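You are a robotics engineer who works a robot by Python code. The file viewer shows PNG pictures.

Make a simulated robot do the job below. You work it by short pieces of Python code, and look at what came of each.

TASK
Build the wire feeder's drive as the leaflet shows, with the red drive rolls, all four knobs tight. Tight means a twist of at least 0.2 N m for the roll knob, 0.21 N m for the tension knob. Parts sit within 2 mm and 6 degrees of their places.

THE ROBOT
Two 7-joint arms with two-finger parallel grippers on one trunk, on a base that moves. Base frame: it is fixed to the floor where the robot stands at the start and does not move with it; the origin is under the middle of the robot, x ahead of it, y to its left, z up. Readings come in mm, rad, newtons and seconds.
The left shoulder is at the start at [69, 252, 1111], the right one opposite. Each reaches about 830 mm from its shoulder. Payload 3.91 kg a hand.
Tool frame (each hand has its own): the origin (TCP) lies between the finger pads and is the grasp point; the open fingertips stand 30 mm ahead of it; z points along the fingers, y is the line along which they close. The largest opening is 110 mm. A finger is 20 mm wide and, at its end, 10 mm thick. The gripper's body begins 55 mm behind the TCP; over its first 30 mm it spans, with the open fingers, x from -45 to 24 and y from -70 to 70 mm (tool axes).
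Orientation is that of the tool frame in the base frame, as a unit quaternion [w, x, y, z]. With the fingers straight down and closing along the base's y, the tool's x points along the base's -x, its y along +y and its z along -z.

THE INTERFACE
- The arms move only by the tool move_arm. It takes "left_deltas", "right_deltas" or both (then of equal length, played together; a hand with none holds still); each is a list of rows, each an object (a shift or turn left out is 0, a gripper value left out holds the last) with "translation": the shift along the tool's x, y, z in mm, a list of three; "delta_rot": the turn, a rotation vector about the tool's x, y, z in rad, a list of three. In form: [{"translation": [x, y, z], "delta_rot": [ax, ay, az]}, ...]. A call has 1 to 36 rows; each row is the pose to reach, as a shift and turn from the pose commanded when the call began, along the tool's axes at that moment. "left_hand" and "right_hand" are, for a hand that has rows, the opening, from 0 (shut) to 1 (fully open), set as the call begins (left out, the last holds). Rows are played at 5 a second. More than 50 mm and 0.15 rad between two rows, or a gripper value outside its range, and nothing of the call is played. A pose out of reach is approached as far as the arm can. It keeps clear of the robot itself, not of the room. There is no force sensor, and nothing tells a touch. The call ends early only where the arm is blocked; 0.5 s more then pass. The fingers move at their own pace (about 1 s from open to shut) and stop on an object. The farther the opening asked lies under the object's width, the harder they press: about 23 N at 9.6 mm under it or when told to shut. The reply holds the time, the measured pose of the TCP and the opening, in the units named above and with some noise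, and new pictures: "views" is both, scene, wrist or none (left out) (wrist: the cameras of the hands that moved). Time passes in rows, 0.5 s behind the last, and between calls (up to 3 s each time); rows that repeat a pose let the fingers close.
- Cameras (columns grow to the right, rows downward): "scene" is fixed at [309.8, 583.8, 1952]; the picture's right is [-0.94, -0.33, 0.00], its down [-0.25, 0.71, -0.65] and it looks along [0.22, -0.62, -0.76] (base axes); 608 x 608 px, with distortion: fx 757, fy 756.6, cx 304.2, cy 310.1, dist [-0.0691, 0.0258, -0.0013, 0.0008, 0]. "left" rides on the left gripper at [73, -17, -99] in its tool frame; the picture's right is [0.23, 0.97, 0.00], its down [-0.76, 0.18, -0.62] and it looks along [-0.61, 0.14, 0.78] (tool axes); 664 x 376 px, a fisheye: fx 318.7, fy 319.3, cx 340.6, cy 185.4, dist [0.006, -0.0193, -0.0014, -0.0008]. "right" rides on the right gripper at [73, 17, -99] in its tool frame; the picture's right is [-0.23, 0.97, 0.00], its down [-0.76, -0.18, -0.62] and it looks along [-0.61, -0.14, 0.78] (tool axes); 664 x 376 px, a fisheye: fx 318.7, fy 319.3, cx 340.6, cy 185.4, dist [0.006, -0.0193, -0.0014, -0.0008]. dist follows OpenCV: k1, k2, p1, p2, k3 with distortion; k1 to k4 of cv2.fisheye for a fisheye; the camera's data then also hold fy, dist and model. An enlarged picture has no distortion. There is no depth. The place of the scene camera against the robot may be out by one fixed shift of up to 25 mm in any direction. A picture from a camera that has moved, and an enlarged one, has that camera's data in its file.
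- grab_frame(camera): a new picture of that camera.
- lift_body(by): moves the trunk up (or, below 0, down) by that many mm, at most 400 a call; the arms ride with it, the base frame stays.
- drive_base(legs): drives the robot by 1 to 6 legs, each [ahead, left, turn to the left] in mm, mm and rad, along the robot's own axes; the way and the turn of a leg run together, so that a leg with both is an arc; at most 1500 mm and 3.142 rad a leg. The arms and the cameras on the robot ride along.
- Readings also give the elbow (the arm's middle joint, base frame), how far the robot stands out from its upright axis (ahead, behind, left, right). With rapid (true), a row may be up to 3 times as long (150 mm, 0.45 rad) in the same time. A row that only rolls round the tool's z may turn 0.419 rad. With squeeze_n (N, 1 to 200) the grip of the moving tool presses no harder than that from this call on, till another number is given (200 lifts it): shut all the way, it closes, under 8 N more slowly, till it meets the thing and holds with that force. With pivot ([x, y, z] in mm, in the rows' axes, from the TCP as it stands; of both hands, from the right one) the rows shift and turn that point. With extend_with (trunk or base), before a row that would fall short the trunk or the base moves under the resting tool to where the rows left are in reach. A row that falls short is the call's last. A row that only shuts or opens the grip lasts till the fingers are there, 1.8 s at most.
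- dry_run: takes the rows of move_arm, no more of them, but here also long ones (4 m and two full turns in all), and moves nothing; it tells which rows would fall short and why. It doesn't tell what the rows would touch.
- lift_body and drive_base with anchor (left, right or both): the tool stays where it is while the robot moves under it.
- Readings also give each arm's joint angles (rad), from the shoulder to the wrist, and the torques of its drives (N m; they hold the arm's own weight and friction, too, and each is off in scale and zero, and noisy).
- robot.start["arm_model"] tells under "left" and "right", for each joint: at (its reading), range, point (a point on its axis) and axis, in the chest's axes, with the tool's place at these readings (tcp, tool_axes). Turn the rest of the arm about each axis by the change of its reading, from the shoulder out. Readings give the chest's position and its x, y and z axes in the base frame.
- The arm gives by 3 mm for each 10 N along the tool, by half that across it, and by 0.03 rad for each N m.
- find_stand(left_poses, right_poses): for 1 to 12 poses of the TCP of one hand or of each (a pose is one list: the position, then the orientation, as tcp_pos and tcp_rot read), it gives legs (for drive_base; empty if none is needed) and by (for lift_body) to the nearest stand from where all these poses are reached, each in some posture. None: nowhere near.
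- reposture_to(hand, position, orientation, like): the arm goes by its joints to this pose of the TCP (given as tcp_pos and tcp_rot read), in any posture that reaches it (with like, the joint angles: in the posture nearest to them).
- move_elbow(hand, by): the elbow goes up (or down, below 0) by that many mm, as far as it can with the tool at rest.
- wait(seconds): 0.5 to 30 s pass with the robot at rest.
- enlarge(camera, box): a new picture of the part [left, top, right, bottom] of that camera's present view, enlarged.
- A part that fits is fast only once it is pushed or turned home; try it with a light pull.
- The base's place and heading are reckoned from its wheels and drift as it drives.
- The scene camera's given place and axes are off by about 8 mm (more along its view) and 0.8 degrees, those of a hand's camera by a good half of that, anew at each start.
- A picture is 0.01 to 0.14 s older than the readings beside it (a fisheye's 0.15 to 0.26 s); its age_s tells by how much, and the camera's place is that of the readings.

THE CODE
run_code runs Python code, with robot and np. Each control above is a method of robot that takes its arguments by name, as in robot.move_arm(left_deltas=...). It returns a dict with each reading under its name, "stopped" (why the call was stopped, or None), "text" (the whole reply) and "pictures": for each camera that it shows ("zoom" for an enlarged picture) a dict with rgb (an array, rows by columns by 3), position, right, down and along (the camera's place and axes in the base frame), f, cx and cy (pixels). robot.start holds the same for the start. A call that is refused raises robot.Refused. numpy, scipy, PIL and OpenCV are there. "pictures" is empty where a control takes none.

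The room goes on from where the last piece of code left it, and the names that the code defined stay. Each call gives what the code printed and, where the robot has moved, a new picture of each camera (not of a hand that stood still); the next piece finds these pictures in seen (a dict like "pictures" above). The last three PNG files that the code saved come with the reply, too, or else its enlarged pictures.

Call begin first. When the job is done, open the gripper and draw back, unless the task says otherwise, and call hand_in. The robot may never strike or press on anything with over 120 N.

Request:
begin()

```text
The code runs in /workdir/runs/start0.
time: 0.0
left_tcp_pos: [429.6, -36.4, 1230.1]
left_tcp_rot: [0.0, 0.0, 1.0, 0.001]
left_gripper_width: 110.0
left_joint angles: [2.59, 0.019, -1.272, 1.239, -1.143, 1.995, -1.749]
left_joint torques: [15.54, 3.94, 7.22, -1.92, 0.04, 0.08, -0.08]
left_elbow: [356.9, 229.6, 1281.6]
right_tcp_pos: [318.3, -434.1, 1145.5]
right_tcp_rot: [0.001, 0.0, 1.0, 0.0]
right_gripper_width: 110.1
right_joint angles: [0.787, 1.859, 0.286, 2.056, 2.114, -1.916, 0.585]
right_joint torques: [4.29, 13.7, 6.05, -3.98, -0.02, 0.06, -0.04]
right_elbow: [68.8, -568.2, 1218.9]
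trunk travel left (down, up): [-375.0, 139.0]
robot x, y, heading: [0.1, 0.7, 0.005]
stands out: [476.0, 300.0, 315.0, 645.0]
chest position: [52.1, 0.5, 1119.4]
chest axes: [[0.8749, 0.0, -0.4843], [0.0, 1.0, 0.0], [0.4843, 0.0, 0.8749]]
at 0 s; pictures: scene, right, left
```

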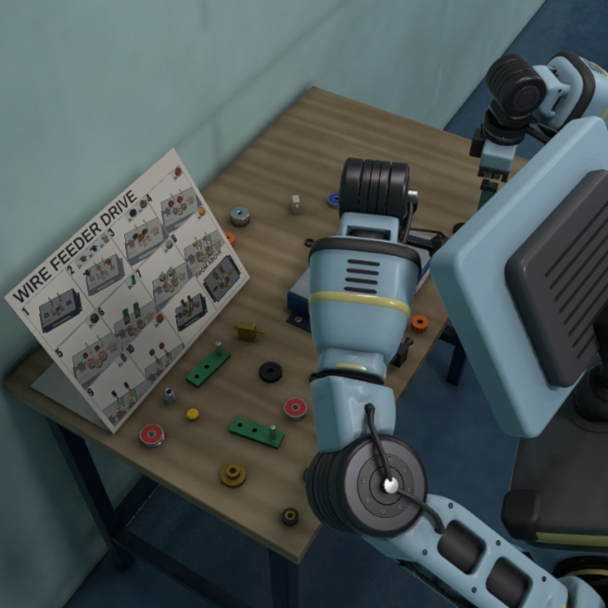

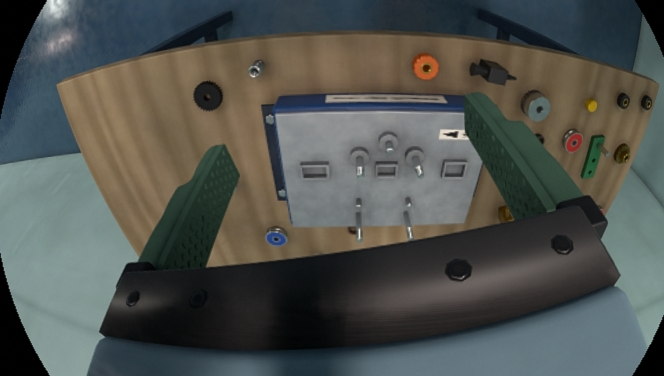

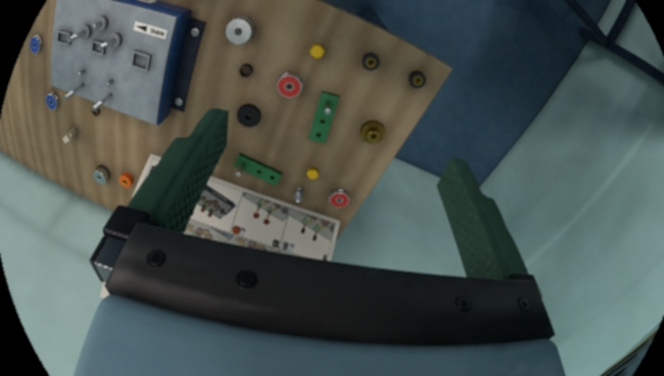

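```python
import os
from PIL import Image
print(os.getcwd())
print(robot.start.keys())
print(robot.start['text'])
r=robot.enlarge(camera='scene', box=[0,140,260,440])
print(r.keys(), r['text'])
print({k:(v if k!='rgb' else v.shape) for k,v in r['pictures']['zoom'].items()})
for k,p in robot.start['pictures'].items():
    print(k,{kk:(v if kk!='rgb' else v.shape) for kk,v in p.items()})
print(robot.start['arm_model'])
```

```text
/workdir/runs/start0
dict_keys(['stopped', 'text', 'time', 'left_tcp_pos', 'left_tcp_rot', 'left_gripper_width', 'left_joint angles', 'left_joint torques', 'left_elbow', 'right_tcp_pos', 'right_tcp_rot', 'right_gripper_width', 'right_joint angles', 'right_joint torques', 'right_elbow', 'trunk travel left (down, up)', 'robot x, y, heading', 'stands out', 'chest position', 'chest axes', 'pictures', 'arm_model'])
time: 0.0
left_tcp_pos: [429.6, -36.4, 1230.1]
left_tcp_rot: [0.0, 0.0, 1.0, 0.001]
left_gripper_width: 110.0
left_joint angles: [2.59, 0.019, -1.272, 1.239, -1.143, 1.995, -1.749]
left_joint torques: [15.54, 3.94, 7.22, -1.92, 0.04, 0.08, -0.08]
left_elbow: [356.9, 229.6, 1281.6]
right_tcp_pos: [318.3, -434.1, 1145.5]
right_tcp_rot: [0.001, 0.0, 1.0, 0.0]
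right_gripper_width: 110.1
right_joint angles: [0.787, 1.859, 0.286, 2.056, 2.114, -1.916, 0.585]
right_joint torques: [4.29, 13.7, 6.05, -3.98, -0.02, 0.06, -0.04]
right_elbow: [68.8, -568.2, 1218.9]
trunk travel left (down, up): [-375.0, 139.0]
robot x, y, heading: [0.1, 0.7, 0.005]
stands out: [476.0, 300.0, 315.0, 645.0]
chest position: [52.1, 0.5, 1119.4]
chest axes: [[0.8749, 0.0, -0.4843], [0.0, 1.0, 0.0], [0.4843, 0.0, 0.8749]]
dict_keys(['stopped', 'text', '2.00 times; it has an f, cx and cy of its own', 'pictures']) 2.00 times; it has an f, cx and cy of its own
{'position': array([ 309.8,  583.8, 1952. ]), 'right': array([-0.9432, -0.3322,  0.    ]), 'down': array([-0.2515,  0.7142, -0.6532]), 'along': array([ 0.217 , -0.6161, -0.7572]), 'f': 1512.2, 'cx': 632.9, 'cy': 344.2, 'age_s': 0.044, 'rgb': (608, 608, 3)}
scene {'position': array([ 309.8,  583.8, 1952. ]), 'right': array([-0.9432, -0.3322,  0.    ]), 'down': array([-0.2515,  0.7142, -0.6532]), 'along': array([ 0.217 , -0.6161, -0.7572]), 'f': 757.0, 'cx': 304.2, 'cy': 310.1, 'fy': 756.6, 'dist': array([-0.0691,  0.0258, -0.0013,  0.0008,  0.    ]), 'model': 'radial', 'age_s': 0.044, 'rgb': (608, 608, 3)}
right {'position': array([ 245.8, -416.7, 1244.4]), 'right': array([ 2.265e-01,  9.740e-01, -7.000e-04]), 'down': array([ 0.7615, -0.1767,  0.6237]), 'along': array([ 0.6073, -0.1417, -0.7817]), 'f': 318.7, 'cx': 340.6, 'cy': 185.4, 'fy': 319.3, 'dist': array([ 0.006 , -0.0193, -0.0014, -0.0008]), 'model': 'fisheye', 'age_s': 0.192, 'rgb': (376, 664, 3)}
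left {'position': array([ 357.8,  -52.7, 1328.2]), 'right': array([-0.2294,  0.9733, -0.0013]), 'down': array([0.7616, 0.1803, 0.6224]), 'along': array([ 0.6061,  0.1418, -0.7826]), 'f': 318.7, 'cx': 340.6, 'cy': 185.4, 'fy': 319.3, 'dist': array([ 0.006 , -0.0193, -0.0014, -0.0008]), 'model': 'fisheye', 'age_s': 0.242, 'rgb': (376, 664, 3)}
{'left': {'at': [2.59042, 0.01955, -1.27165, 1.23883, -1.14302, 1.99439, -1.74865], 'range': [[-1.15192, 2.96706], [-0.40143, 2.56563], [-2.56563, 2.56563], [0.03491, 2.51327], [-2.86234, 2.86234], [-2.00713, 2.00713], [-3.00197, 3.00197]], 'point': [[20.0, 182.0, 0.0], [20.0, 252.0, 0.0], [72.3, 254.0, 85.0], [187.0, 229.9, 288.6], [198.6, 151.6, 354.2], [186.6, -35.8, 445.8], [213.2, -35.8, 397.7]], 'axis': [[0.0, -1.0, 0.0], [-0.8519, 0.0, 0.5237], [-0.5236, -0.0196, -0.8517], [0.8171, -0.2946, -0.4955], [0.0575, 0.8969, -0.4385], [0.8609, 0.1779, 0.4766], [-0.4844, 0.0006, 0.8748]], 'slides': [False, False, False, False, False, False, False], 'tcp': [278.6, -35.9, 279.6], 'tool_axes': [[-0.8748, -0.001, -0.4844], [-0.0006, 1.0, -0.001], [0.4844, -0.0006, -0.8748]]}, 'right': {'at': [0.78732, 1.85895, 0.28676, 2.05617, 2.11429, -1.91585, 0.58399], 'range': [[-1.15192, 2.96706], [-0.40143, 2.56563], [-2.56563, 2.56563], [0.03491, 2.51327], [-2.86234, 2.86234], [-2.00713, 2.00713], [-3.00197, 3.00197]], 'point': [[20.0, -182.0, 0.0], [20.0, -252.0, 0.0], [-0.1, -347.7, 20.0], [-32.5, -568.7, 92.9], [20.4, -542.0, 176.9], [129.6, -433.7, 318.3], [156.3, -433.7, 270.2]], 'axis': [[0.0, -1.0, 0.0], [-0.7058, 0.0, -0.7084], [-0.2013, -0.9588, 0.2006], [-0.8511, 0.2726, 0.4487], [0.5228, 0.5184, 0.6767], [0.4813, -0.8347, 0.2676], [0.4853, -0.0005, -0.8744]], 'slides': [False, False, False, False, False, False, False], 'tcp': [221.8, -433.8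, 152.2], 'tool_axes': [[-0.8744, 0.0007, -0.4853], [0.0009, 1.0, -0.0001], [0.4853, -0.0005, -0.8744]]}}
at 0 s; pictures: 002_zoom.png
```

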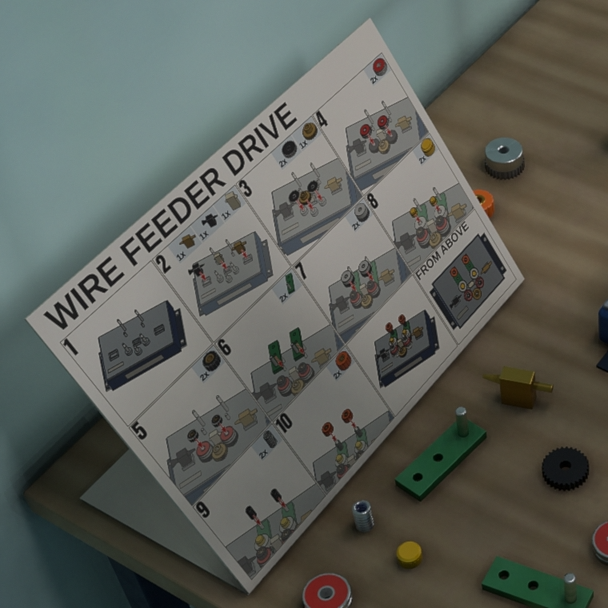

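```python
import cv2
def proj_pin(p,X):
    d=np.asarray(X,float)-p['position']
    return np.stack([p['cx']+p['f']*(d@p['right'])/(d@p['along']), p['cy']+p['f']*(d@p['down'])/(d@p['along'])],-1)
def ray_pin(p,u,v):
    d=p['along']+p['right']*(u-p['cx'])/p['f']+p['down']*(v-p['cy'])/p['f']
    return d/np.linalg.norm(d)
z0=r['pictures']['zoom']
corners=[(27,319),(371,18),(524,279),(249,593)]
rays=[ray_pin(z0,*c) for c in corners]
# mosaic
tiles=[]
for x in range(0,240,80):
    for y in range(140,420,75):
        q=robot.enlarge(camera='scene', box=[x,y,x+100,y+100])
        tiles.append(q['pictures']['zoom'])
W,H=2400,1700
# parallelogram from rays
A=np.stack([-rays[1],rays[2],-rays[3]],1)
s=np.linalg.solve(A,-rays[0])
P=[rays[0],rays[1]*s[0],rays[2]*s[1],rays[3]*s[2]]
print(np.linalg.norm(P[1]-P[0]),np.linalg.norm(P[3]-P[0]))
uu,vv=np.meshgrid(np.linspace(0,1,W),np.linspace(0,1,H))
X=z0['position']+1000*(P[0]+uu[...,None]*(P[1]-P[0])+vv[...,None]*(P[3]-P[0]))
acc=np.zeros((H,W,3));ws=np.zeros((H,W,1))
for t in tiles:
    uv=proj_pin(t,X).astype(np.float32)
    h,w=t['rgb'].shape[:2]
    im=cv2.remap(t['rgb'],uv[...,0],uv[...,1],cv2.INTER_CUBIC)
    m=np.clip(np.minimum(np.minimum(uv[...,0],w-1-uv[...,0]),np.minimum(uv[...,1],h-1-uv[...,1])),0,30)[...,None]
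    acc+=im*m;ws+=m
leaf=np.clip(acc/np.maximum(ws,1e-6)*1.6,0,255).astype(np.uint8)
Image.fromarray(leaf).save('leaf.png')
Image.fromarray(leaf[200:1200,:1250]).save('leafa.png')
Image.fromarray(leaf[200:1200,1150:]).save('leafb.png')
```

```text
0.3480686873400632 0.24887340734354116
at 0 s; pictures: leafa.png, leafb.png
```

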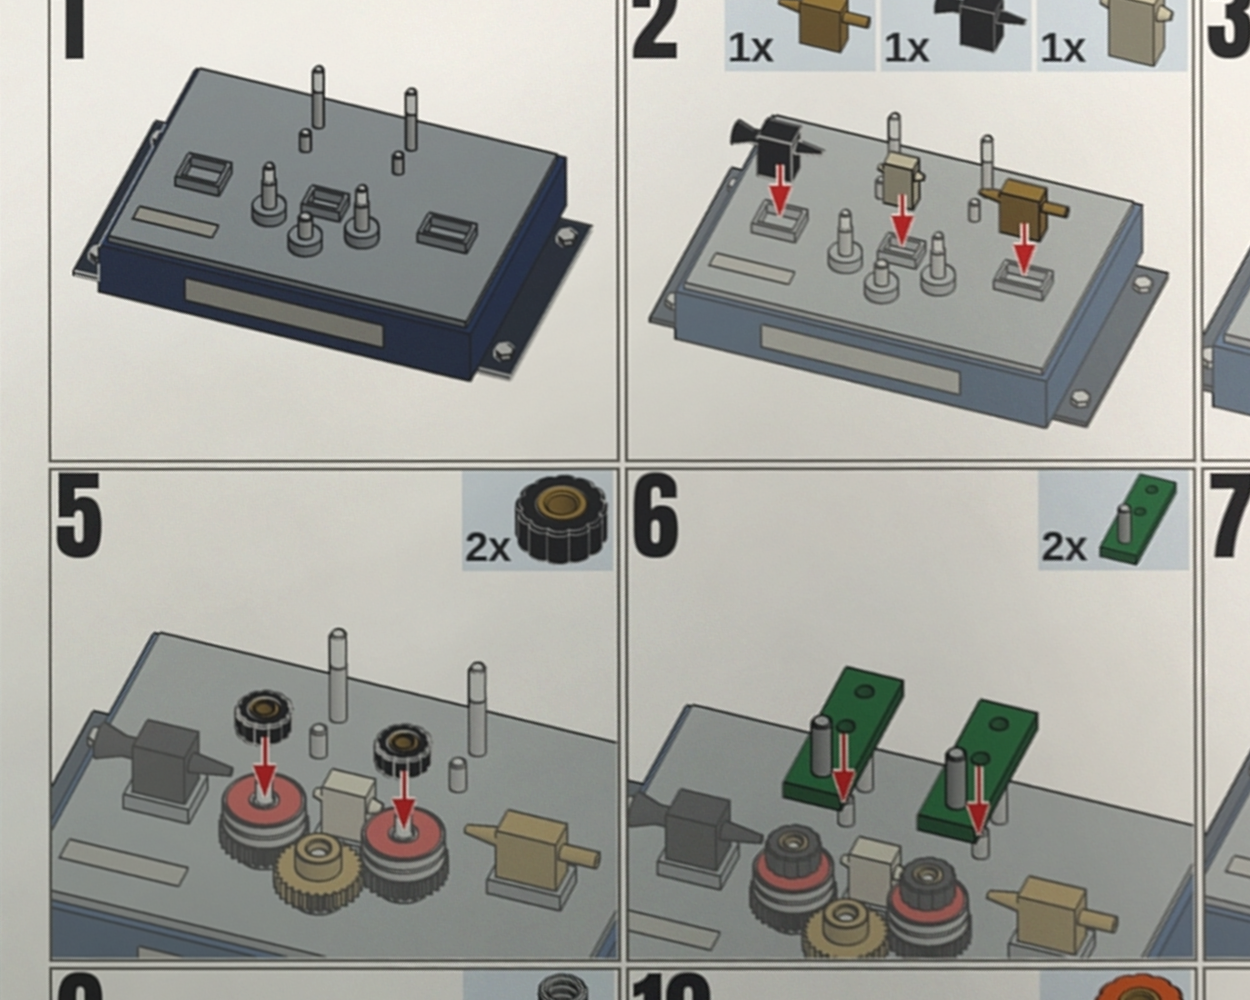

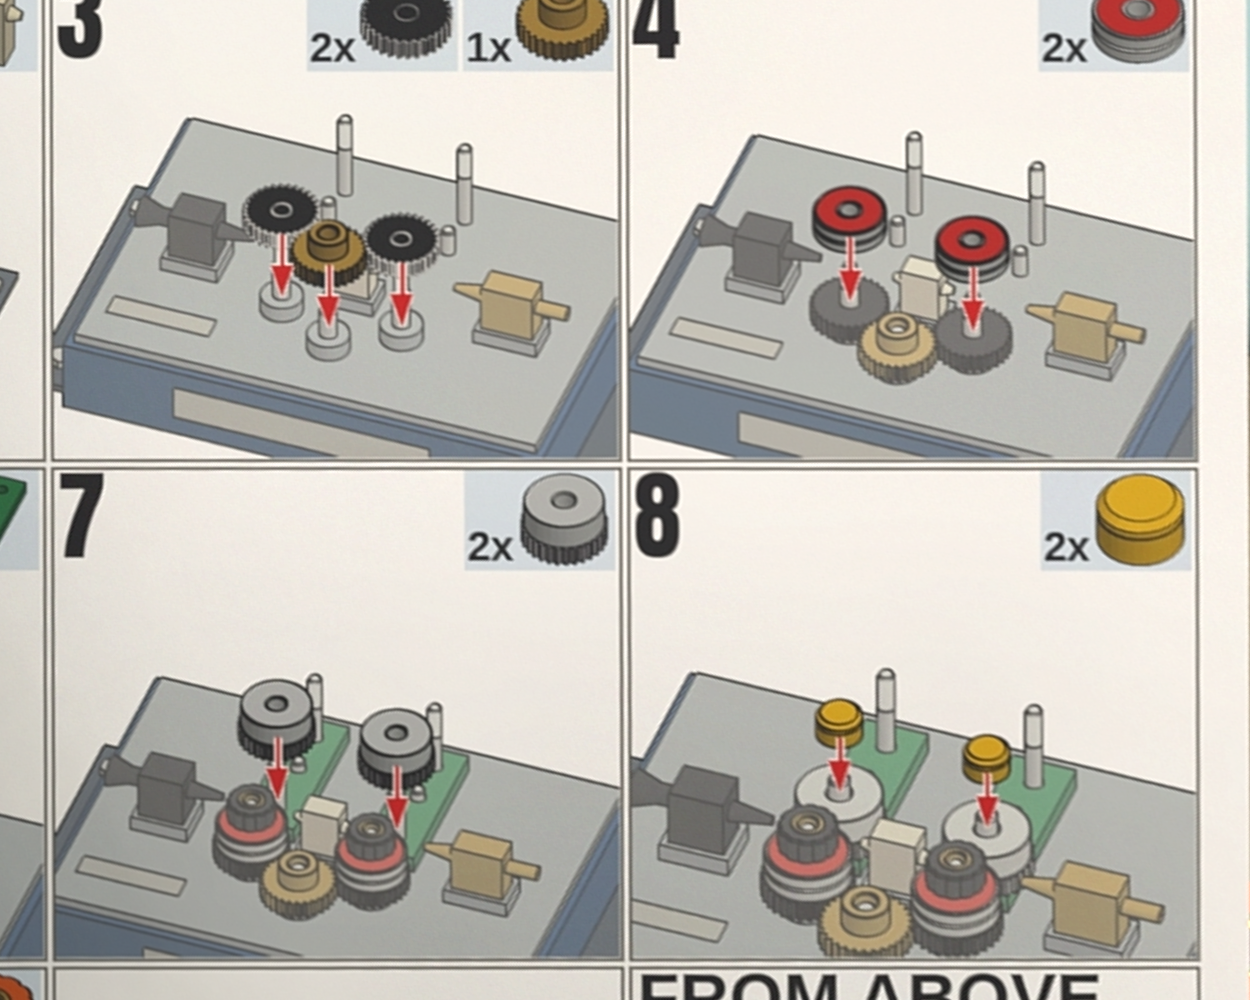

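```python
Image.fromarray(leaf[1130:,:1250]).save('leafc.png')
Image.fromarray(leaf[1130:,1150:]).save('leafd.png')
Image.fromarray(cv2.resize(leaf,(1440,1020),interpolation=cv2.INTER_AREA)).save('leafe.png')
```

```text
at 0 s; pictures: leafc.png, leafd.png, leafe.png
```

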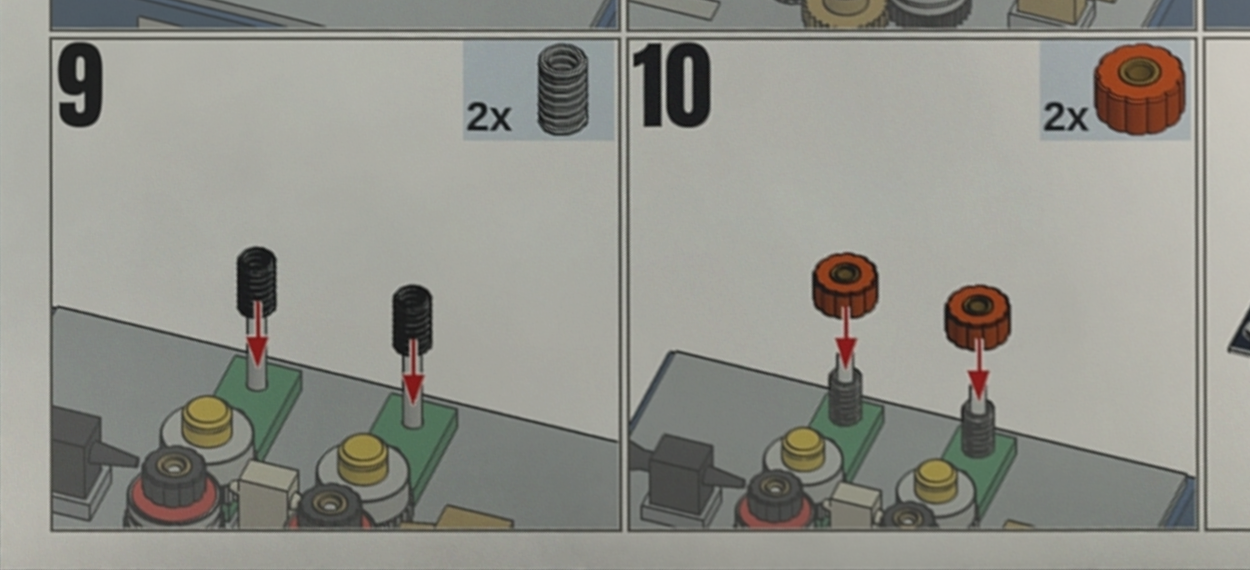

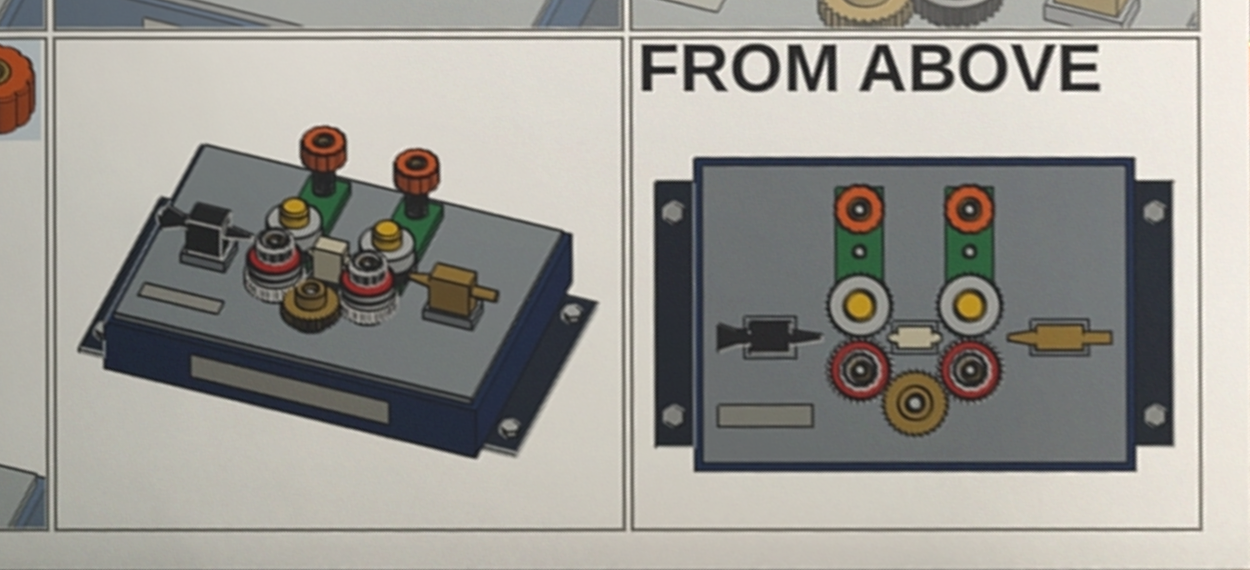

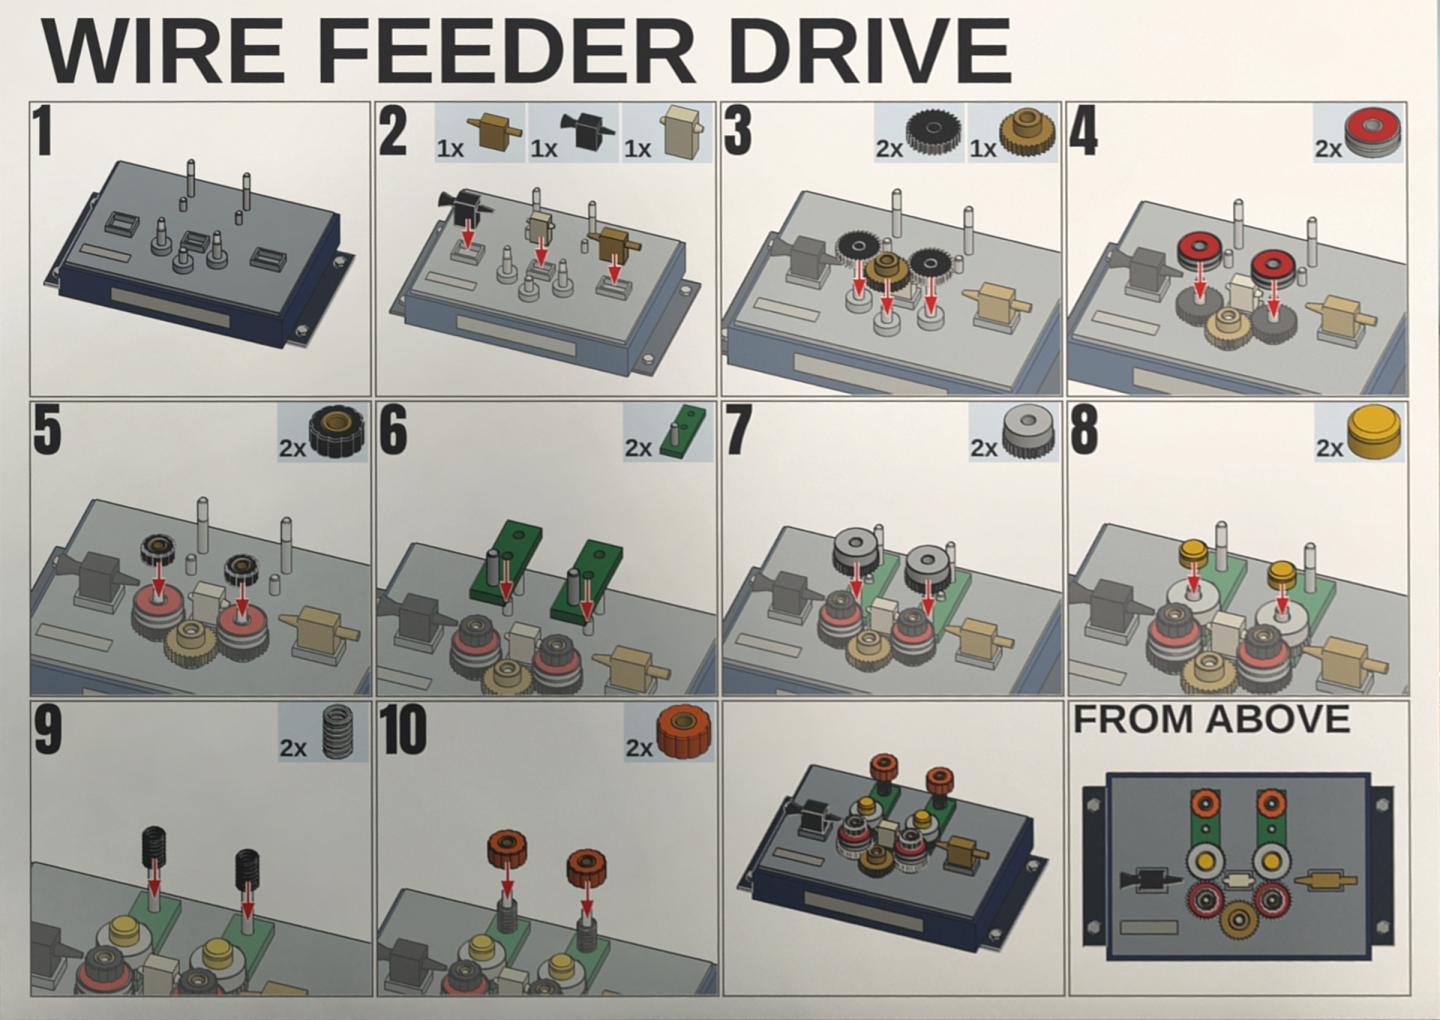

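```python
import time
a=robot.enlarge(camera='right', box=[250,60,500,260]);print(a['text'])
b=robot.enlarge(camera='left', box=[210,10,450,230])
c=robot.enlarge(camera='scene', box=[120,300,360,540])
for q in (a,b,c):
    print({k:(v if k!='rgb' else v.shape) for k,v in q['pictures']['zoom'].items()})
```

```text
2.34 times; it has an f, cx and cy of its own
{'position': array([ 245.8, -416.7, 1244.4]), 'right': array([ 2.265e-01,  9.740e-01, -7.000e-04]), 'down': array([ 0.7615, -0.1767,  0.6237]), 'along': array([ 0.6073, -0.1417, -0.7817]), 'f': 746.1, 'cx': 230.2, 'cy': 404.8, 'age_s': 0.192, 'rgb': (664, 664, 3)}
{'position': array([ 357.8,  -52.7, 1328.2]), 'right': array([-0.2294,  0.9733, -0.0013]), 'down': array([0.7616, 0.1803, 0.6224]), 'along': array([ 0.6061,  0.1418, -0.7826]), 'f': 744.6, 'cx': 364.8, 'cy': 520.8, 'age_s': 0.242, 'rgb': (664, 664, 3)}
{'position': array([ 309.8,  583.8, 1952. ]), 'right': array([-0.9432, -0.3322,  0.    ]), 'down': array([-0.2515,  0.7142, -0.6532]), 'along': array([ 0.217 , -0.6161, -0.7572]), 'f': 1894.9, 'cx': 467.0, 'cy': 25.2, 'age_s': 0.044, 'rgb': (608, 608, 3)}
at 0 s; pictures: 015_zoom.png, 016_zoom.png, 017_zoom.png
```

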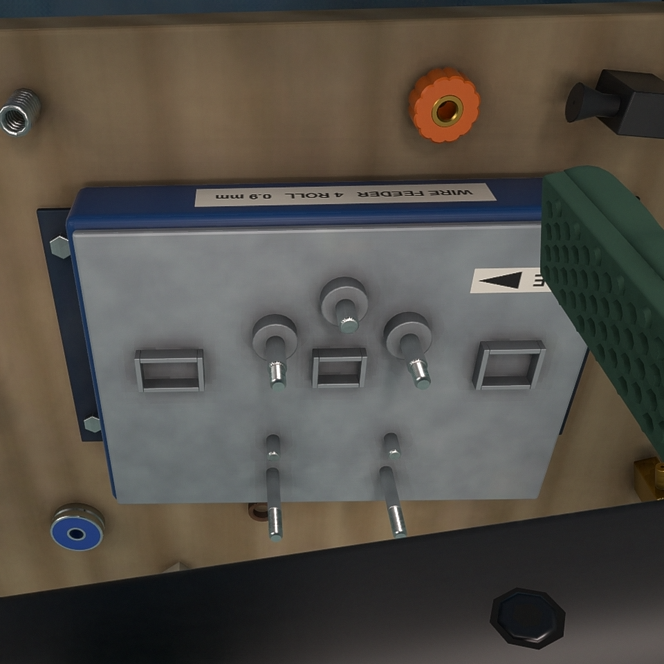

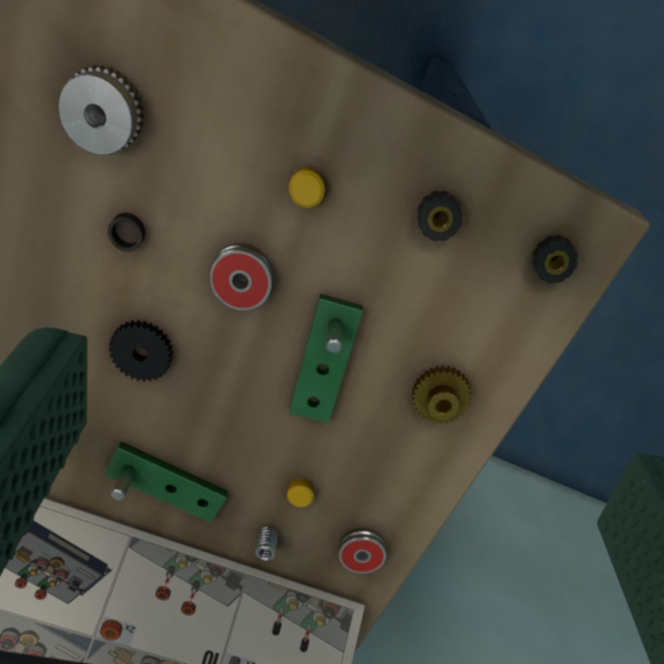

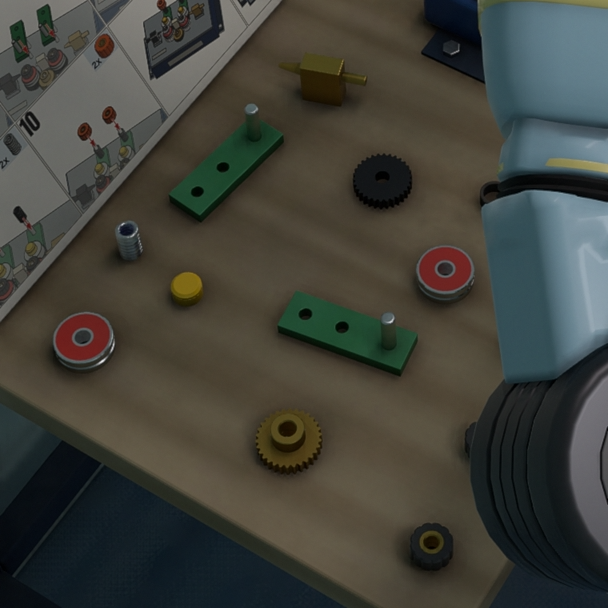

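```python
from scipy.spatial.transform import Rotation as Rot
from scipy.optimize import least_squares
np.set_printoptions(precision=2,suppress=True,linewidth=160)
def camR(p): return np.stack([p['right'],p['down'],p['along']],1)
def proj(p,X):
    d=(np.asarray(X,float)-p['position'])@camR(p)
    x=d[...,0]/d[...,2];y=d[...,1]/d[...,2]
    m=p.get('model',None); fy=p.get('fy',p['f'])
    if m=='fisheye':
        rr=np.hypot(d[...,0],d[...,1]);th=np.arctan2(rr,d[...,2]);k=p['dist']
        td=th*(1+k[0]*th**2+k[1]*th**4+k[2]*th**6+k[3]*th**8)
        s=td/np.maximum(rr,1e-9);x=d[...,0]*s;y=d[...,1]*s
    elif m=='radial':
        k=p['dist'];r2=x*x+y*y;g=1+k[0]*r2+k[1]*r2**2+k[4]*r2**3
        x,y=x*g+2*k[2]*x*y+k[3]*(r2+2*x*x), y*g+k[2]*(r2+2*y*y)+2*k[3]*x*y
    return np.stack([p['cx']+p['f']*x,p['cy']+fy*y],-1)
def ray(p,uv):
    uv=np.asarray(uv,float);m=p.get('model',None); fy=p.get('fy',p['f'])
    x=(uv[...,0]-p['cx'])/p['f'];y=(uv[...,1]-p['cy'])/fy
    if m=='fisheye':
        td=np.hypot(x,y);th=td.copy();k=p['dist']
        for _ in range(20): th=td/(1+k[0]*th**2+k[1]*th**4+k[2]*th**6+k[3]*th**8)
        s=np.sin(th)/np.maximum(td,1e-9);d=np.stack([x*s,y*s,np.cos(th)],-1)
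    else:
        if m=='radial':
            k=p['dist'];x0,y0=x,y
            for _ in range(20):
                r2=x*x+y*y;g=1+k[0]*r2+k[1]*r2**2+k[4]*r2**3
                x,y=(x0-2*k[2]*x*y-k[3]*(r2+2*x*x))/g,(y0-k[2]*(r2+2*y*y)-2*k[3]*x*y)/g
        d=np.stack([x,y,np.ones_like(x)],-1)
    d=d@camR(p).T
    return d/np.linalg.norm(d,axis=-1,keepdims=True)
def atz(p,uv,z):
    d=ray(p,uv);return p['position']+d*((z-p['position'][2])/d[...,2])[...,None]
def tri(obs):
    A=np.zeros((3,3));b=np.zeros(3)
    for p,uv in obs:
        d=ray(p,uv);M=np.eye(3)-np.outer(d,d);A+=M;b+=M@p['position']
    X=np.linalg.solve(A,b)
    return X,[round(float(np.linalg.norm(np.cross(X-p['position'],ray(p,uv)))),2) for p,uv in obs]
S0=robot.start['pictures']
za,zb,zc=[q['pictures']['zoom'] for q in (a,b,c)]
print('red',tri([(zb,(240,281)),(zc,(445,268)),(S0['right'],(574,142))]))
print('red2',tri([(zb,(362,555)),(zc,(83,337))]))
print('knob',tri([(zb,(556,261)),(zc,(432,541))]))
print('gear',tri([(zb,(140,354)),(zc,(382,177))]))
print('hole',tri([(zb,(313,402)),(zc,(305,314))]))
print('pocketL',tri([(S0['left'],(142,61)),(S0['right'],(454,170))]))
print('pocketR',tri([(S0['left'],(66,38)),(S0['right'],(315,170))]))
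print('stud',tri([(S0['left'],(96,109)),(S0['right'],(411,238))]))
```

```text
red (array([550.3 , -86.77, 863.53]), [4.96, 12.6, 10.28])
red2 (array([771.8 ,  38.21, 849.87]), [5.77, 5.77])
knob (array([496.45, 100.53, 861.01]), [6.96, 6.96])
gear (array([ 632.04, -158.1 ,  840.33]), [6.81, 6.81])
hole (array([638.17, -30.11, 846.56]), [6.49, 6.49])
pocketL (array([ 518.44, -321.93,  907.12]), [1.52, 1.52])
pocketR (array([ 484.48, -508.28,  896.13]), [1.58, 1.58])
stud (array([ 588.93, -395.52,  950.33]), [0.61, 0.61])
at 0 s; pictures: none, as the robot has not moved
```

```python
L=[robot.wait(seconds=0.5) for _ in range(10)]
np.set_printoptions(precision=4)
for k in ['right_tcp_pos','right_tcp_rot','right_gripper_width','right_joint angles','right_joint torques','left_tcp_pos','left_joint torques','robot x, y, heading']:
    v=np.array([l[k] for l in L]);print(k,v.mean(0),v.std(0))
print(L[0]['right_tcp_rot'],L[0]['right_tcp_pos'],L[0]['right_joint torques'],[l['time'] for l in L])
np.set_printoptions(precision=2)
def ortho(p,x0,x1,y0,y1,z,s=1.0,grid=50):
    # picture: up = +x, right = -y
    xs=np.arange(x1,x0,-1/s);ys=np.arange(y1,y0,-1/s)
    X=np.stack([xs[:,None]+0*ys[None],ys[None]+0*xs[:,None],z+0*xs[:,None]*ys[None]],-1)
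    uv=proj(p,X).astype(np.float32)
    im=cv2.remap(p['rgb'],uv[...,0],uv[...,1],cv2.INTER_CUBIC)
    if grid:
        for x in np.arange(np.ceil(x0/grid)*grid,x1,grid):
            v=int(round((x1-x)*s));cv2.line(im,(0,v),(8,v),(255,255,0),1);cv2.putText(im,str(int(x)),(10,v+4),0,0.35,(255,255,0),1)
            for y in np.arange(np.ceil(y0/grid)*grid,y1,grid):
                cv2.circle(im,(int(round((y1-y)*s)),v),1,(0,255,255),-1)
        for y in np.arange(np.ceil(y0/grid)*grid,y1,grid):
            u=int(round((y1-y)*s));cv2.line(im,(u,0),(u,8),(255,255,0),1);cv2.putText(im,str(int(y)),(u-14,20),0,0.35,(255,255,0),1)
    return im
def save(im,n): Image.fromarray(np.ascontiguousarray(im)).save(n+'.png')
save(np.vstack([ortho(S0['left'],250,950,-950,250,848,0.9),ortho(S0['right'],250,750,-950,250,848,0.9)]),'top')
```

```text
right_tcp_pos [ 318.3  -434.1  1145.55] [0.   0.   0.05]
right_tcp_rot [0.001 0.    1.    0.   ] [0. 0. 0. 0.]
right_gripper_width 110.1 0.0
right_joint angles [ 0.787  1.859  0.286  2.056  2.114 -1.916  0.585] [0. 0. 0. 0. 0. 0. 0.]
right_joint torques [ 4.23  13.748  5.997 -3.878 -0.018  0.065 -0.033] [0.0768 0.1086 0.0613 0.0649 0.0087 0.022  0.01  ]
left_tcp_pos [ 429.6  -36.4 1230.1] [0. 0. 0.]
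left_joint torques [15.507  4.127  6.985 -2.051 -0.03   0.011 -0.074] [0.1589 0.2701 0.0891 0.2058 0.0358 0.0234 0.022 ]
robot x, y, heading [0.1   0.7   0.005] [0. 0. 0.]
[0.001, 0.0, 1.0, 0.0] [318.3, -434.1, 1145.6] [4.22, 13.8, 5.96, -3.9, -0.01, 0.1, -0.03] [0.5, 1.0, 1.5, 2.0, 2.5, 3.1, 3.6, 4.1, 4.6, 5.1]
at 5 s; pictures: scene, top.png
```

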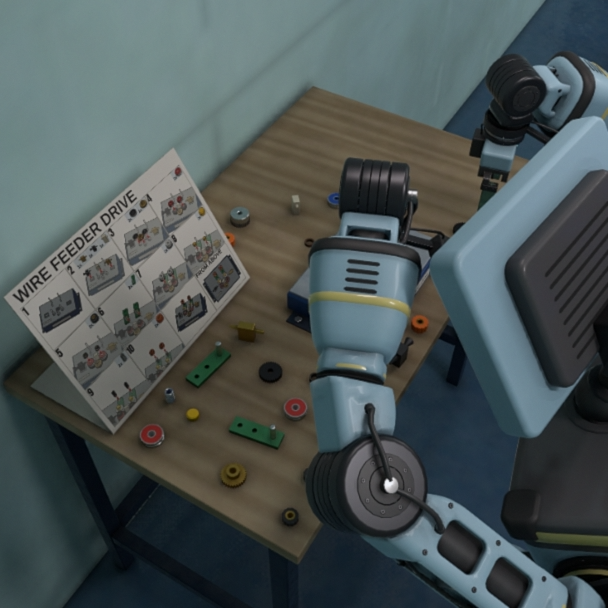

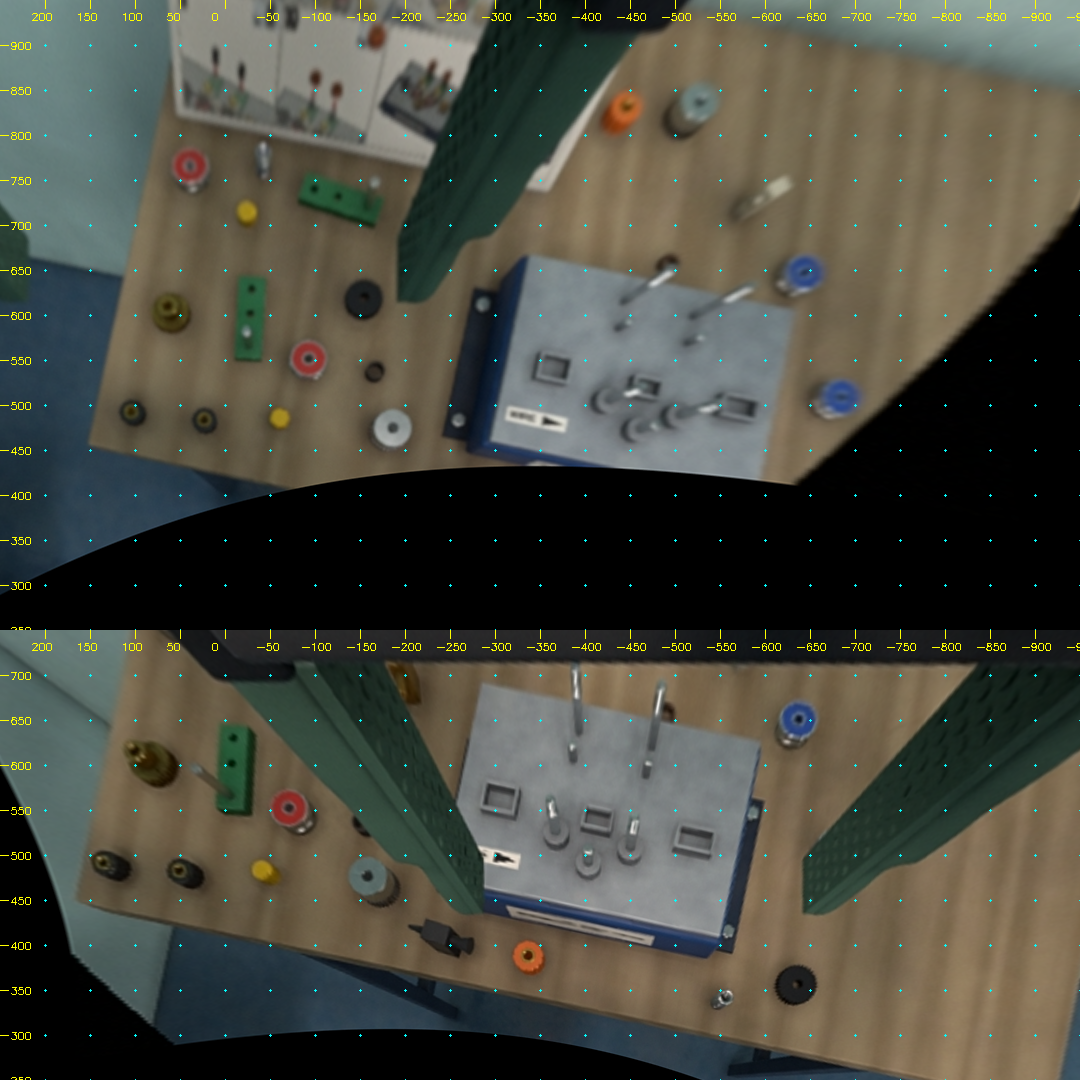

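```python
def q2R(q): return Rot.from_quat([q[1],q[2],q[3],q[0]]).as_matrix()
def R2q(R):
    q=Rot.from_matrix(R).as_quat();return [float(q[3]),float(q[0]),float(q[1]),float(q[2])]
def rv(v): return Rot.from_rotvec(v).as_matrix()
def lg(R): return Rot.from_matrix(R).as_rotvec()
def Rz(a): return rv([0,0,a])
D0=np.diag([-1.,1,-1])
def Rd(yaw,tilt=0): return Rz(np.radians(yaw))@rv([0,np.radians(tilt),0])@D0
ST={'r':L[-1]}
def upd(r):
    if 'right_tcp_pos' in r: ST['r']=r
    if r.get('stopped'): print('STOPPED:',r['stopped'])
    return r
def pose(h='right',r=None):
    r=r or ST['r'];return np.array(r[h+'_tcp_pos'],float),q2R(r[h+'_tcp_rot'])
def yawof(R): return np.degrees(np.arctan2(-R[1,0],-R[0,0]))
def show(h='right'):
    r=ST['r'];p,R=pose(h)
    print(h,p,'yaw %.1f'%yawof(R),'z',np.round(R[:,2],3).tolist(),'w',r[h+'_gripper_width'],'q',np.round(r[h+'_joint angles'],2),'el',np.round(r[h+'_elbow']),'chest',r['chest position'],'t',r['time'])
def mkrows(R0,dp,w,step=30,rstep=0.12,hold=0):
    # dp, w in base axes
    t=R0.T@np.asarray(dp,float);w=R0.T@np.asarray(w,float)
    n=max(1,int(np.ceil(max(np.linalg.norm(t)/step,np.linalg.norm(w)/rstep)-1e-9)))
    rows=[{'translation':(t*i/n).tolist(),'delta_rot':(w*i/n).tolist()} for i in range(1,n+1)]
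    return rows+[rows[-1]]*hold
def mv(h,dp,w=(0,0,0),step=30,rstep=0.12,hold=0,grip=None,**kw):
    p,R=pose(h);dp=np.asarray(dp,float);w=np.asarray(w,float)
    n=np.ceil(max(np.linalg.norm(dp)/step,np.linalg.norm(w)/rstep)-1e-9)+hold
    if n>36:
        r=mv(h,dp/2,w/2,step,rstep,0,grip,**kw)
        if r['stopped']: return r
        return mv(h,dp/2,w/2,step,rstep,hold,grip,**kw)
    a={h+'_deltas':mkrows(R,dp,w,step,rstep,hold)}
    if grip is not None: a[h+'_hand']=float(np.clip(grip/110,0,1))
    return upd(robot.move_arm(**a,**kw))
def go(h,p,R=None,**kw):
    p0,R0=pose(h)
    w=np.zeros(3) if R is None else lg(R@R0.T)
    return mv(h,np.asarray(p,float)-p0,w,**kw)
def dry(h,p,R=None):
    p0,R0=pose(h)
    w=np.zeros(3) if R is None else lg(R@R0.T)
    return robot.dry_run(**{h+'_deltas':mkrows(R0,np.asarray(p,float)-p0,w,45,0.14)})
print(dry('left',[380,300,1200],Rd(0))['text'])
for pp in [(765,42,880),(815,-510,880),(355,-635,880),(500,-415,930),(490,105,880)]:
    print(pp,robot.find_stand(right_poses=[list(pp)+R2q(Rd(-11))])['text'])
print(robot.find_stand(right_poses=[list(pp)+R2q(Rd(-11)) for pp in [(765,42,880),(815,-510,880),(355,-635,880),(500,-415,930),(490,105,880)]])['text'])
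r=go('left',[380,300,1200],Rd(0));show('left');show()
```

```text
every row is in reach
(765, 42, 880) legs: [[150.0, 150.0, 0.0], [0.0, 0.0, 0.262]]
by: 0.0
(815, -510, 880) legs: [[225.0, -225.0, 0.0]]
by: -100.0
(355, -635, 880) legs: []
by: 0.0
(500, -415, 930) legs: []
by: 0.0
(490, 105, 880) legs: [[75.0, 0.0, 0.0]]
by: 0.0
legs: [[150.0, 0.0, 0.0], [0.0, 0.0, 0.524]]
by: 0.0
left [ 381.1  301.4 1198.9] yaw -0.0 z [0.0, 0.0, -1.0] w 110.0 q [ 2.79  1.02 -1.55  1.9  -0.97  2.01 -2.11] el [ 222.  521. 1244.] chest [51.4, -0.5, 1120.8] t 8.0
right [ 318.3 -434.  1145.5] yaw -0.0 z [0.002, 0.0, -1.0] w 110.1 q [ 0.79  1.86  0.28  2.06  2.11 -1.92  0.58] el [  69. -568. 1219.] chest [51.4, -0.5, 1120.8] t 8.0
at 8 s; pictures: scene, left
```

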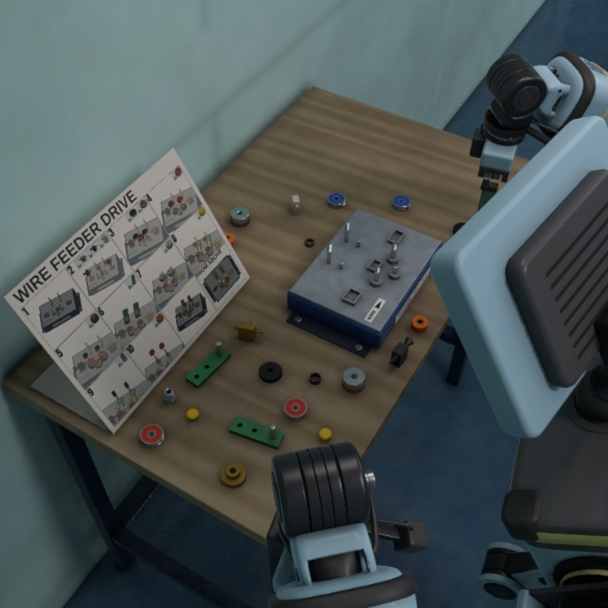

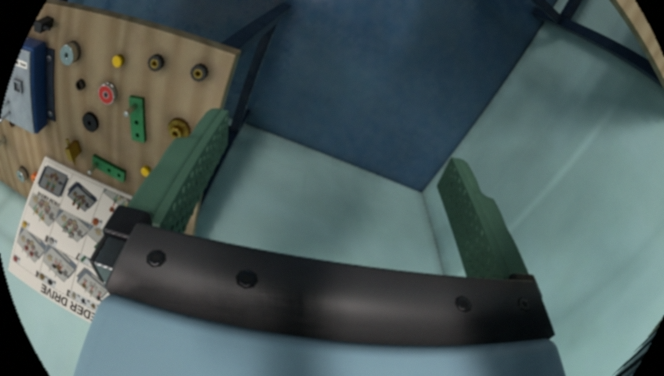

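```python
r=go('right',[330,-434,1100],Rd(100,-15));show()
```

```text
right [ 329.6 -433.9 1100.6] yaw 99.9 z [-0.042, 0.253, -0.967] w 110.1 q [ 0.99  1.83 -0.1   2.01  2.21 -1.75 -1.28] el [  58. -575. 1197.] chest [51.3, -0.7, 1120.9] t 11.5
at 11 s; pictures: scene, right
```

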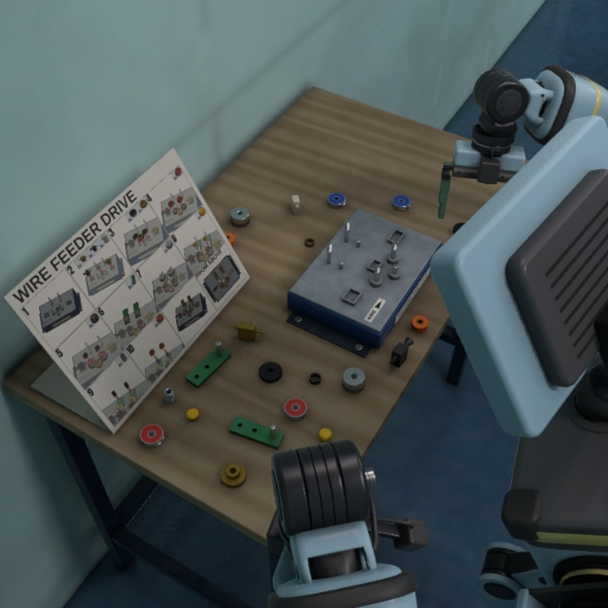

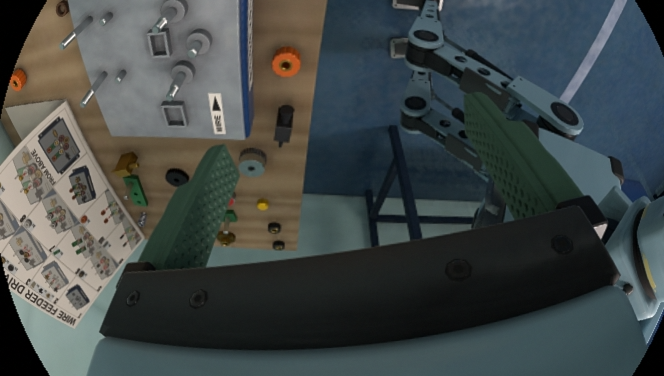

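```python
pA=seen['right']
r=go('right',[280,-480,1020],Rd(100,-35));show()
pB=robot.grab_frame(camera='right')['pictures']['right']
save(np.vstack([cv2.resize(pA['rgb'],None,fx=1.5,fy=1.5,interpolation=cv2.INTER_CUBIC),cv2.resize(pB['rgb'],None,fx=1.5,fy=1.5,interpolation=cv2.INTER_CUBIC)]),'two')
```

```text
right [ 281.6 -481.5 1021. ] yaw 100.1 z [-0.102, 0.567, -0.817] w 110.1 q [ 1.34  2.   -0.9   1.93  2.44 -1.57 -1.77] el [  -6. -565. 1203.] chest [51.3, -0.6, 1120.5] t 12.7
at 13 s; pictures: scene, right, two.png
```

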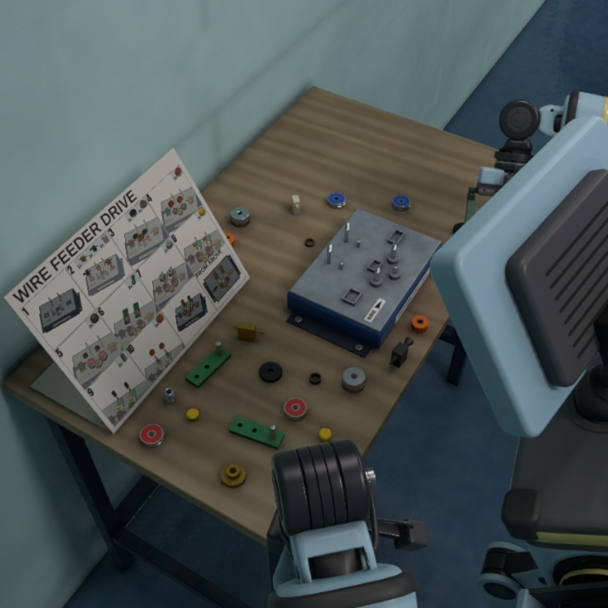

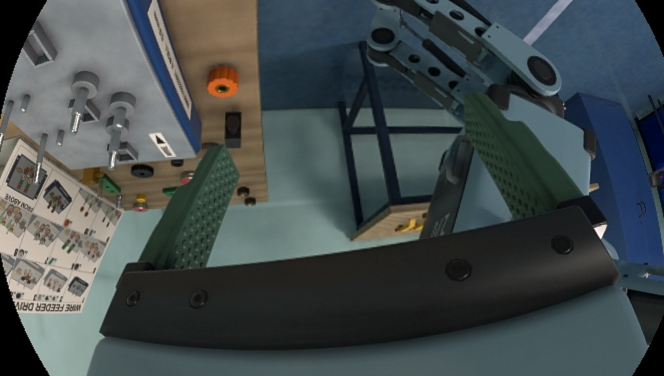

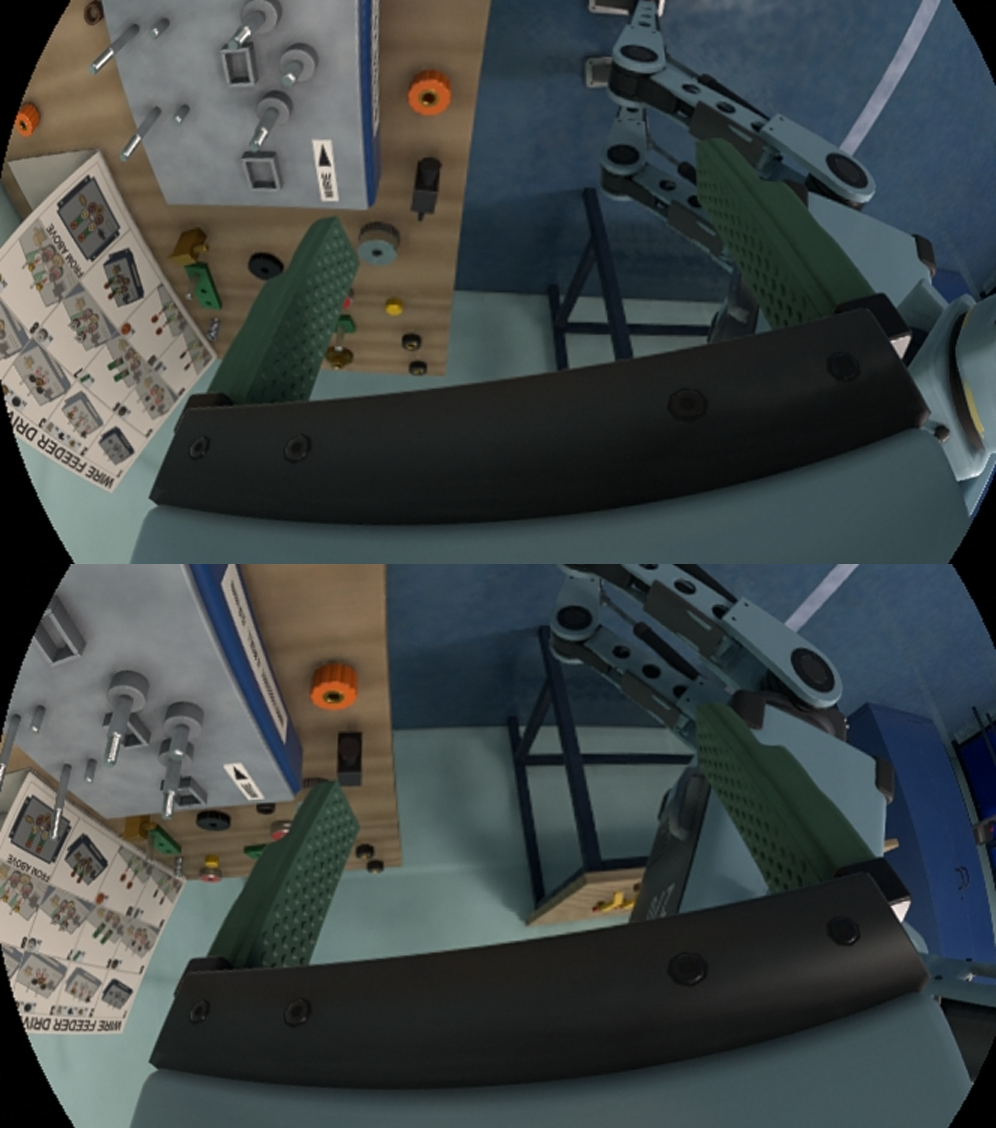

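```python
f=lambda u,v:(u/1.5,v/1.5); g=lambda u,v:(u/1.5,(v-564)/1.5)
print('kneeL',tri([(pA,f(622,155)),(pB,g(573,618))]))
print('hip',tri([(pA,f(843,171)),(pB,g(810,668))]))
print('chestbottomfront',tri([(pA,f(737,268)),(pB,g(697,769))]))
print('table corner',tri([(pA,f(444,375)),(pB,g(401,866))]))
print('leaf corners',tri([(pA,f(102,151)),(pB,g(31,769))]),tri([(pA,f(219,357)),(pB,g(186,878))]),tri([(pA,f(111,491)),(pB,g(121,1035))]))
print('orange',tri([(pA,f(430,98)),(pB,g(333,694))]))
for c in corners: print(c, )
k=(840-z0['position'][2])/P[3][2]
print([np.round(z0['position']+k*p_) for p_ in P])
AM=robot.start['arm_model']
def fk(h,q,full=False):
    m=AM[h];R=np.eye(3);t=np.zeros(3);pts=[];axs=[]
    for i in range(7):
        a=np.array(m['axis'][i]);a/=np.linalg.norm(a);c=np.array(m['point'][i])
        pts.append(R@c+t);axs.append(R@a)
        Ri=rv(a*(q[i]-m['at'][i]));t=t+R@(c-Ri@c);R=R@Ri
    p=R@np.array(m['tcp'])+t;Rt=R@np.array(m['tool_axes']).T
    return (p,Rt,np.array(pts),np.array(axs)) if full else (p,Rt)
def chest(r=None):
    r=r or ST['r'];return np.array(r['chest position']),np.array(r['chest axes']).T
cp,cR=chest();p,R=fk('right',ST['r']['right_joint angles']);print(cp+cR@p,pose()[0],lg(cR@R@pose()[1].T))
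print(ST['r']['text'])
```

```text
kneeL (array([ 88.39,  85.42, 424.05]), [1.83, 1.83])
hip (array([-202.78, -114.56,  705.67]), [0.68, 0.68])
chestbottomfront (array([  6.38, -25.08, 813.34]), [6.77, 6.77])
table corner (array([451.2 , 157.98, 846.14]), [0.23, 0.23])
leaf corners (array([ 732.16, -354.87,  848.89]), [0.67, 0.67]) (array([826.72,  71.46, 844.69]), [1.91, 1.91]) (array([ 929.57,   -7.9 , 1114.94]), [0.13, 0.13])
orange (array([ 383.21, -342.6 ,  862.28]), [1.51, 1.51])
(27, 319)
(371, 18)
(524, 279)
(249, 593)
[array([ 989.,   22., 1105.]), array([ 907., -395., 1106.]), array([ 761., -366.,  840.]), array([844.,  51., 840.])]
[ 281.49 -482.36 1020.65] [ 281.6 -481.5 1021. ] [-0. -0. -0.]
time: 12.7
left_tcp_pos: [380.8, 300.7, 1200.8]
left_tcp_rot: [0.0, 0.0, 1.0, 0.0]
left_gripper_width: 110.0
left_joint angles: [2.787, 1.014, -1.548, 1.897, -0.969, 2.016, -2.112]
left_joint torques: [11.16, -4.93, 6.67, -2.82, -0.06, 0.07, -0.02]
left_elbow: [221.2, 518.6, 1241.6]
right_tcp_pos: [281.6, -481.5, 1021.0]
right_tcp_rot: [-0.194, 0.731, -0.612, -0.232]
right_gripper_width: 110.1
right_joint angles: [1.342, 2.002, -0.902, 1.93, 2.435, -1.569, -1.768]
right_joint torques: [2.35, 12.23, 7.0, -2.5, 0.51, -0.15, -0.05]
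right_elbow: [-5.5, -564.7, 1203.4]
right joints allow a turn about the tool's z of: [5.236, -1.396]
trunk travel left (down, up): [-375.0, 139.0]
robot x, y, heading: [0.1, 0.7, 0.005]
stands out: [432.0, 299.0, 587.0, 666.0]
chest position: [51.3, -0.6, 1120.5]
chest axes: [[0.8752, 0.0, -0.4837], [0.0, 1.0, 0.0], [0.4837, 0.0, 0.8752]]
at 13 s; pictures: none, as the robot has not moved
```

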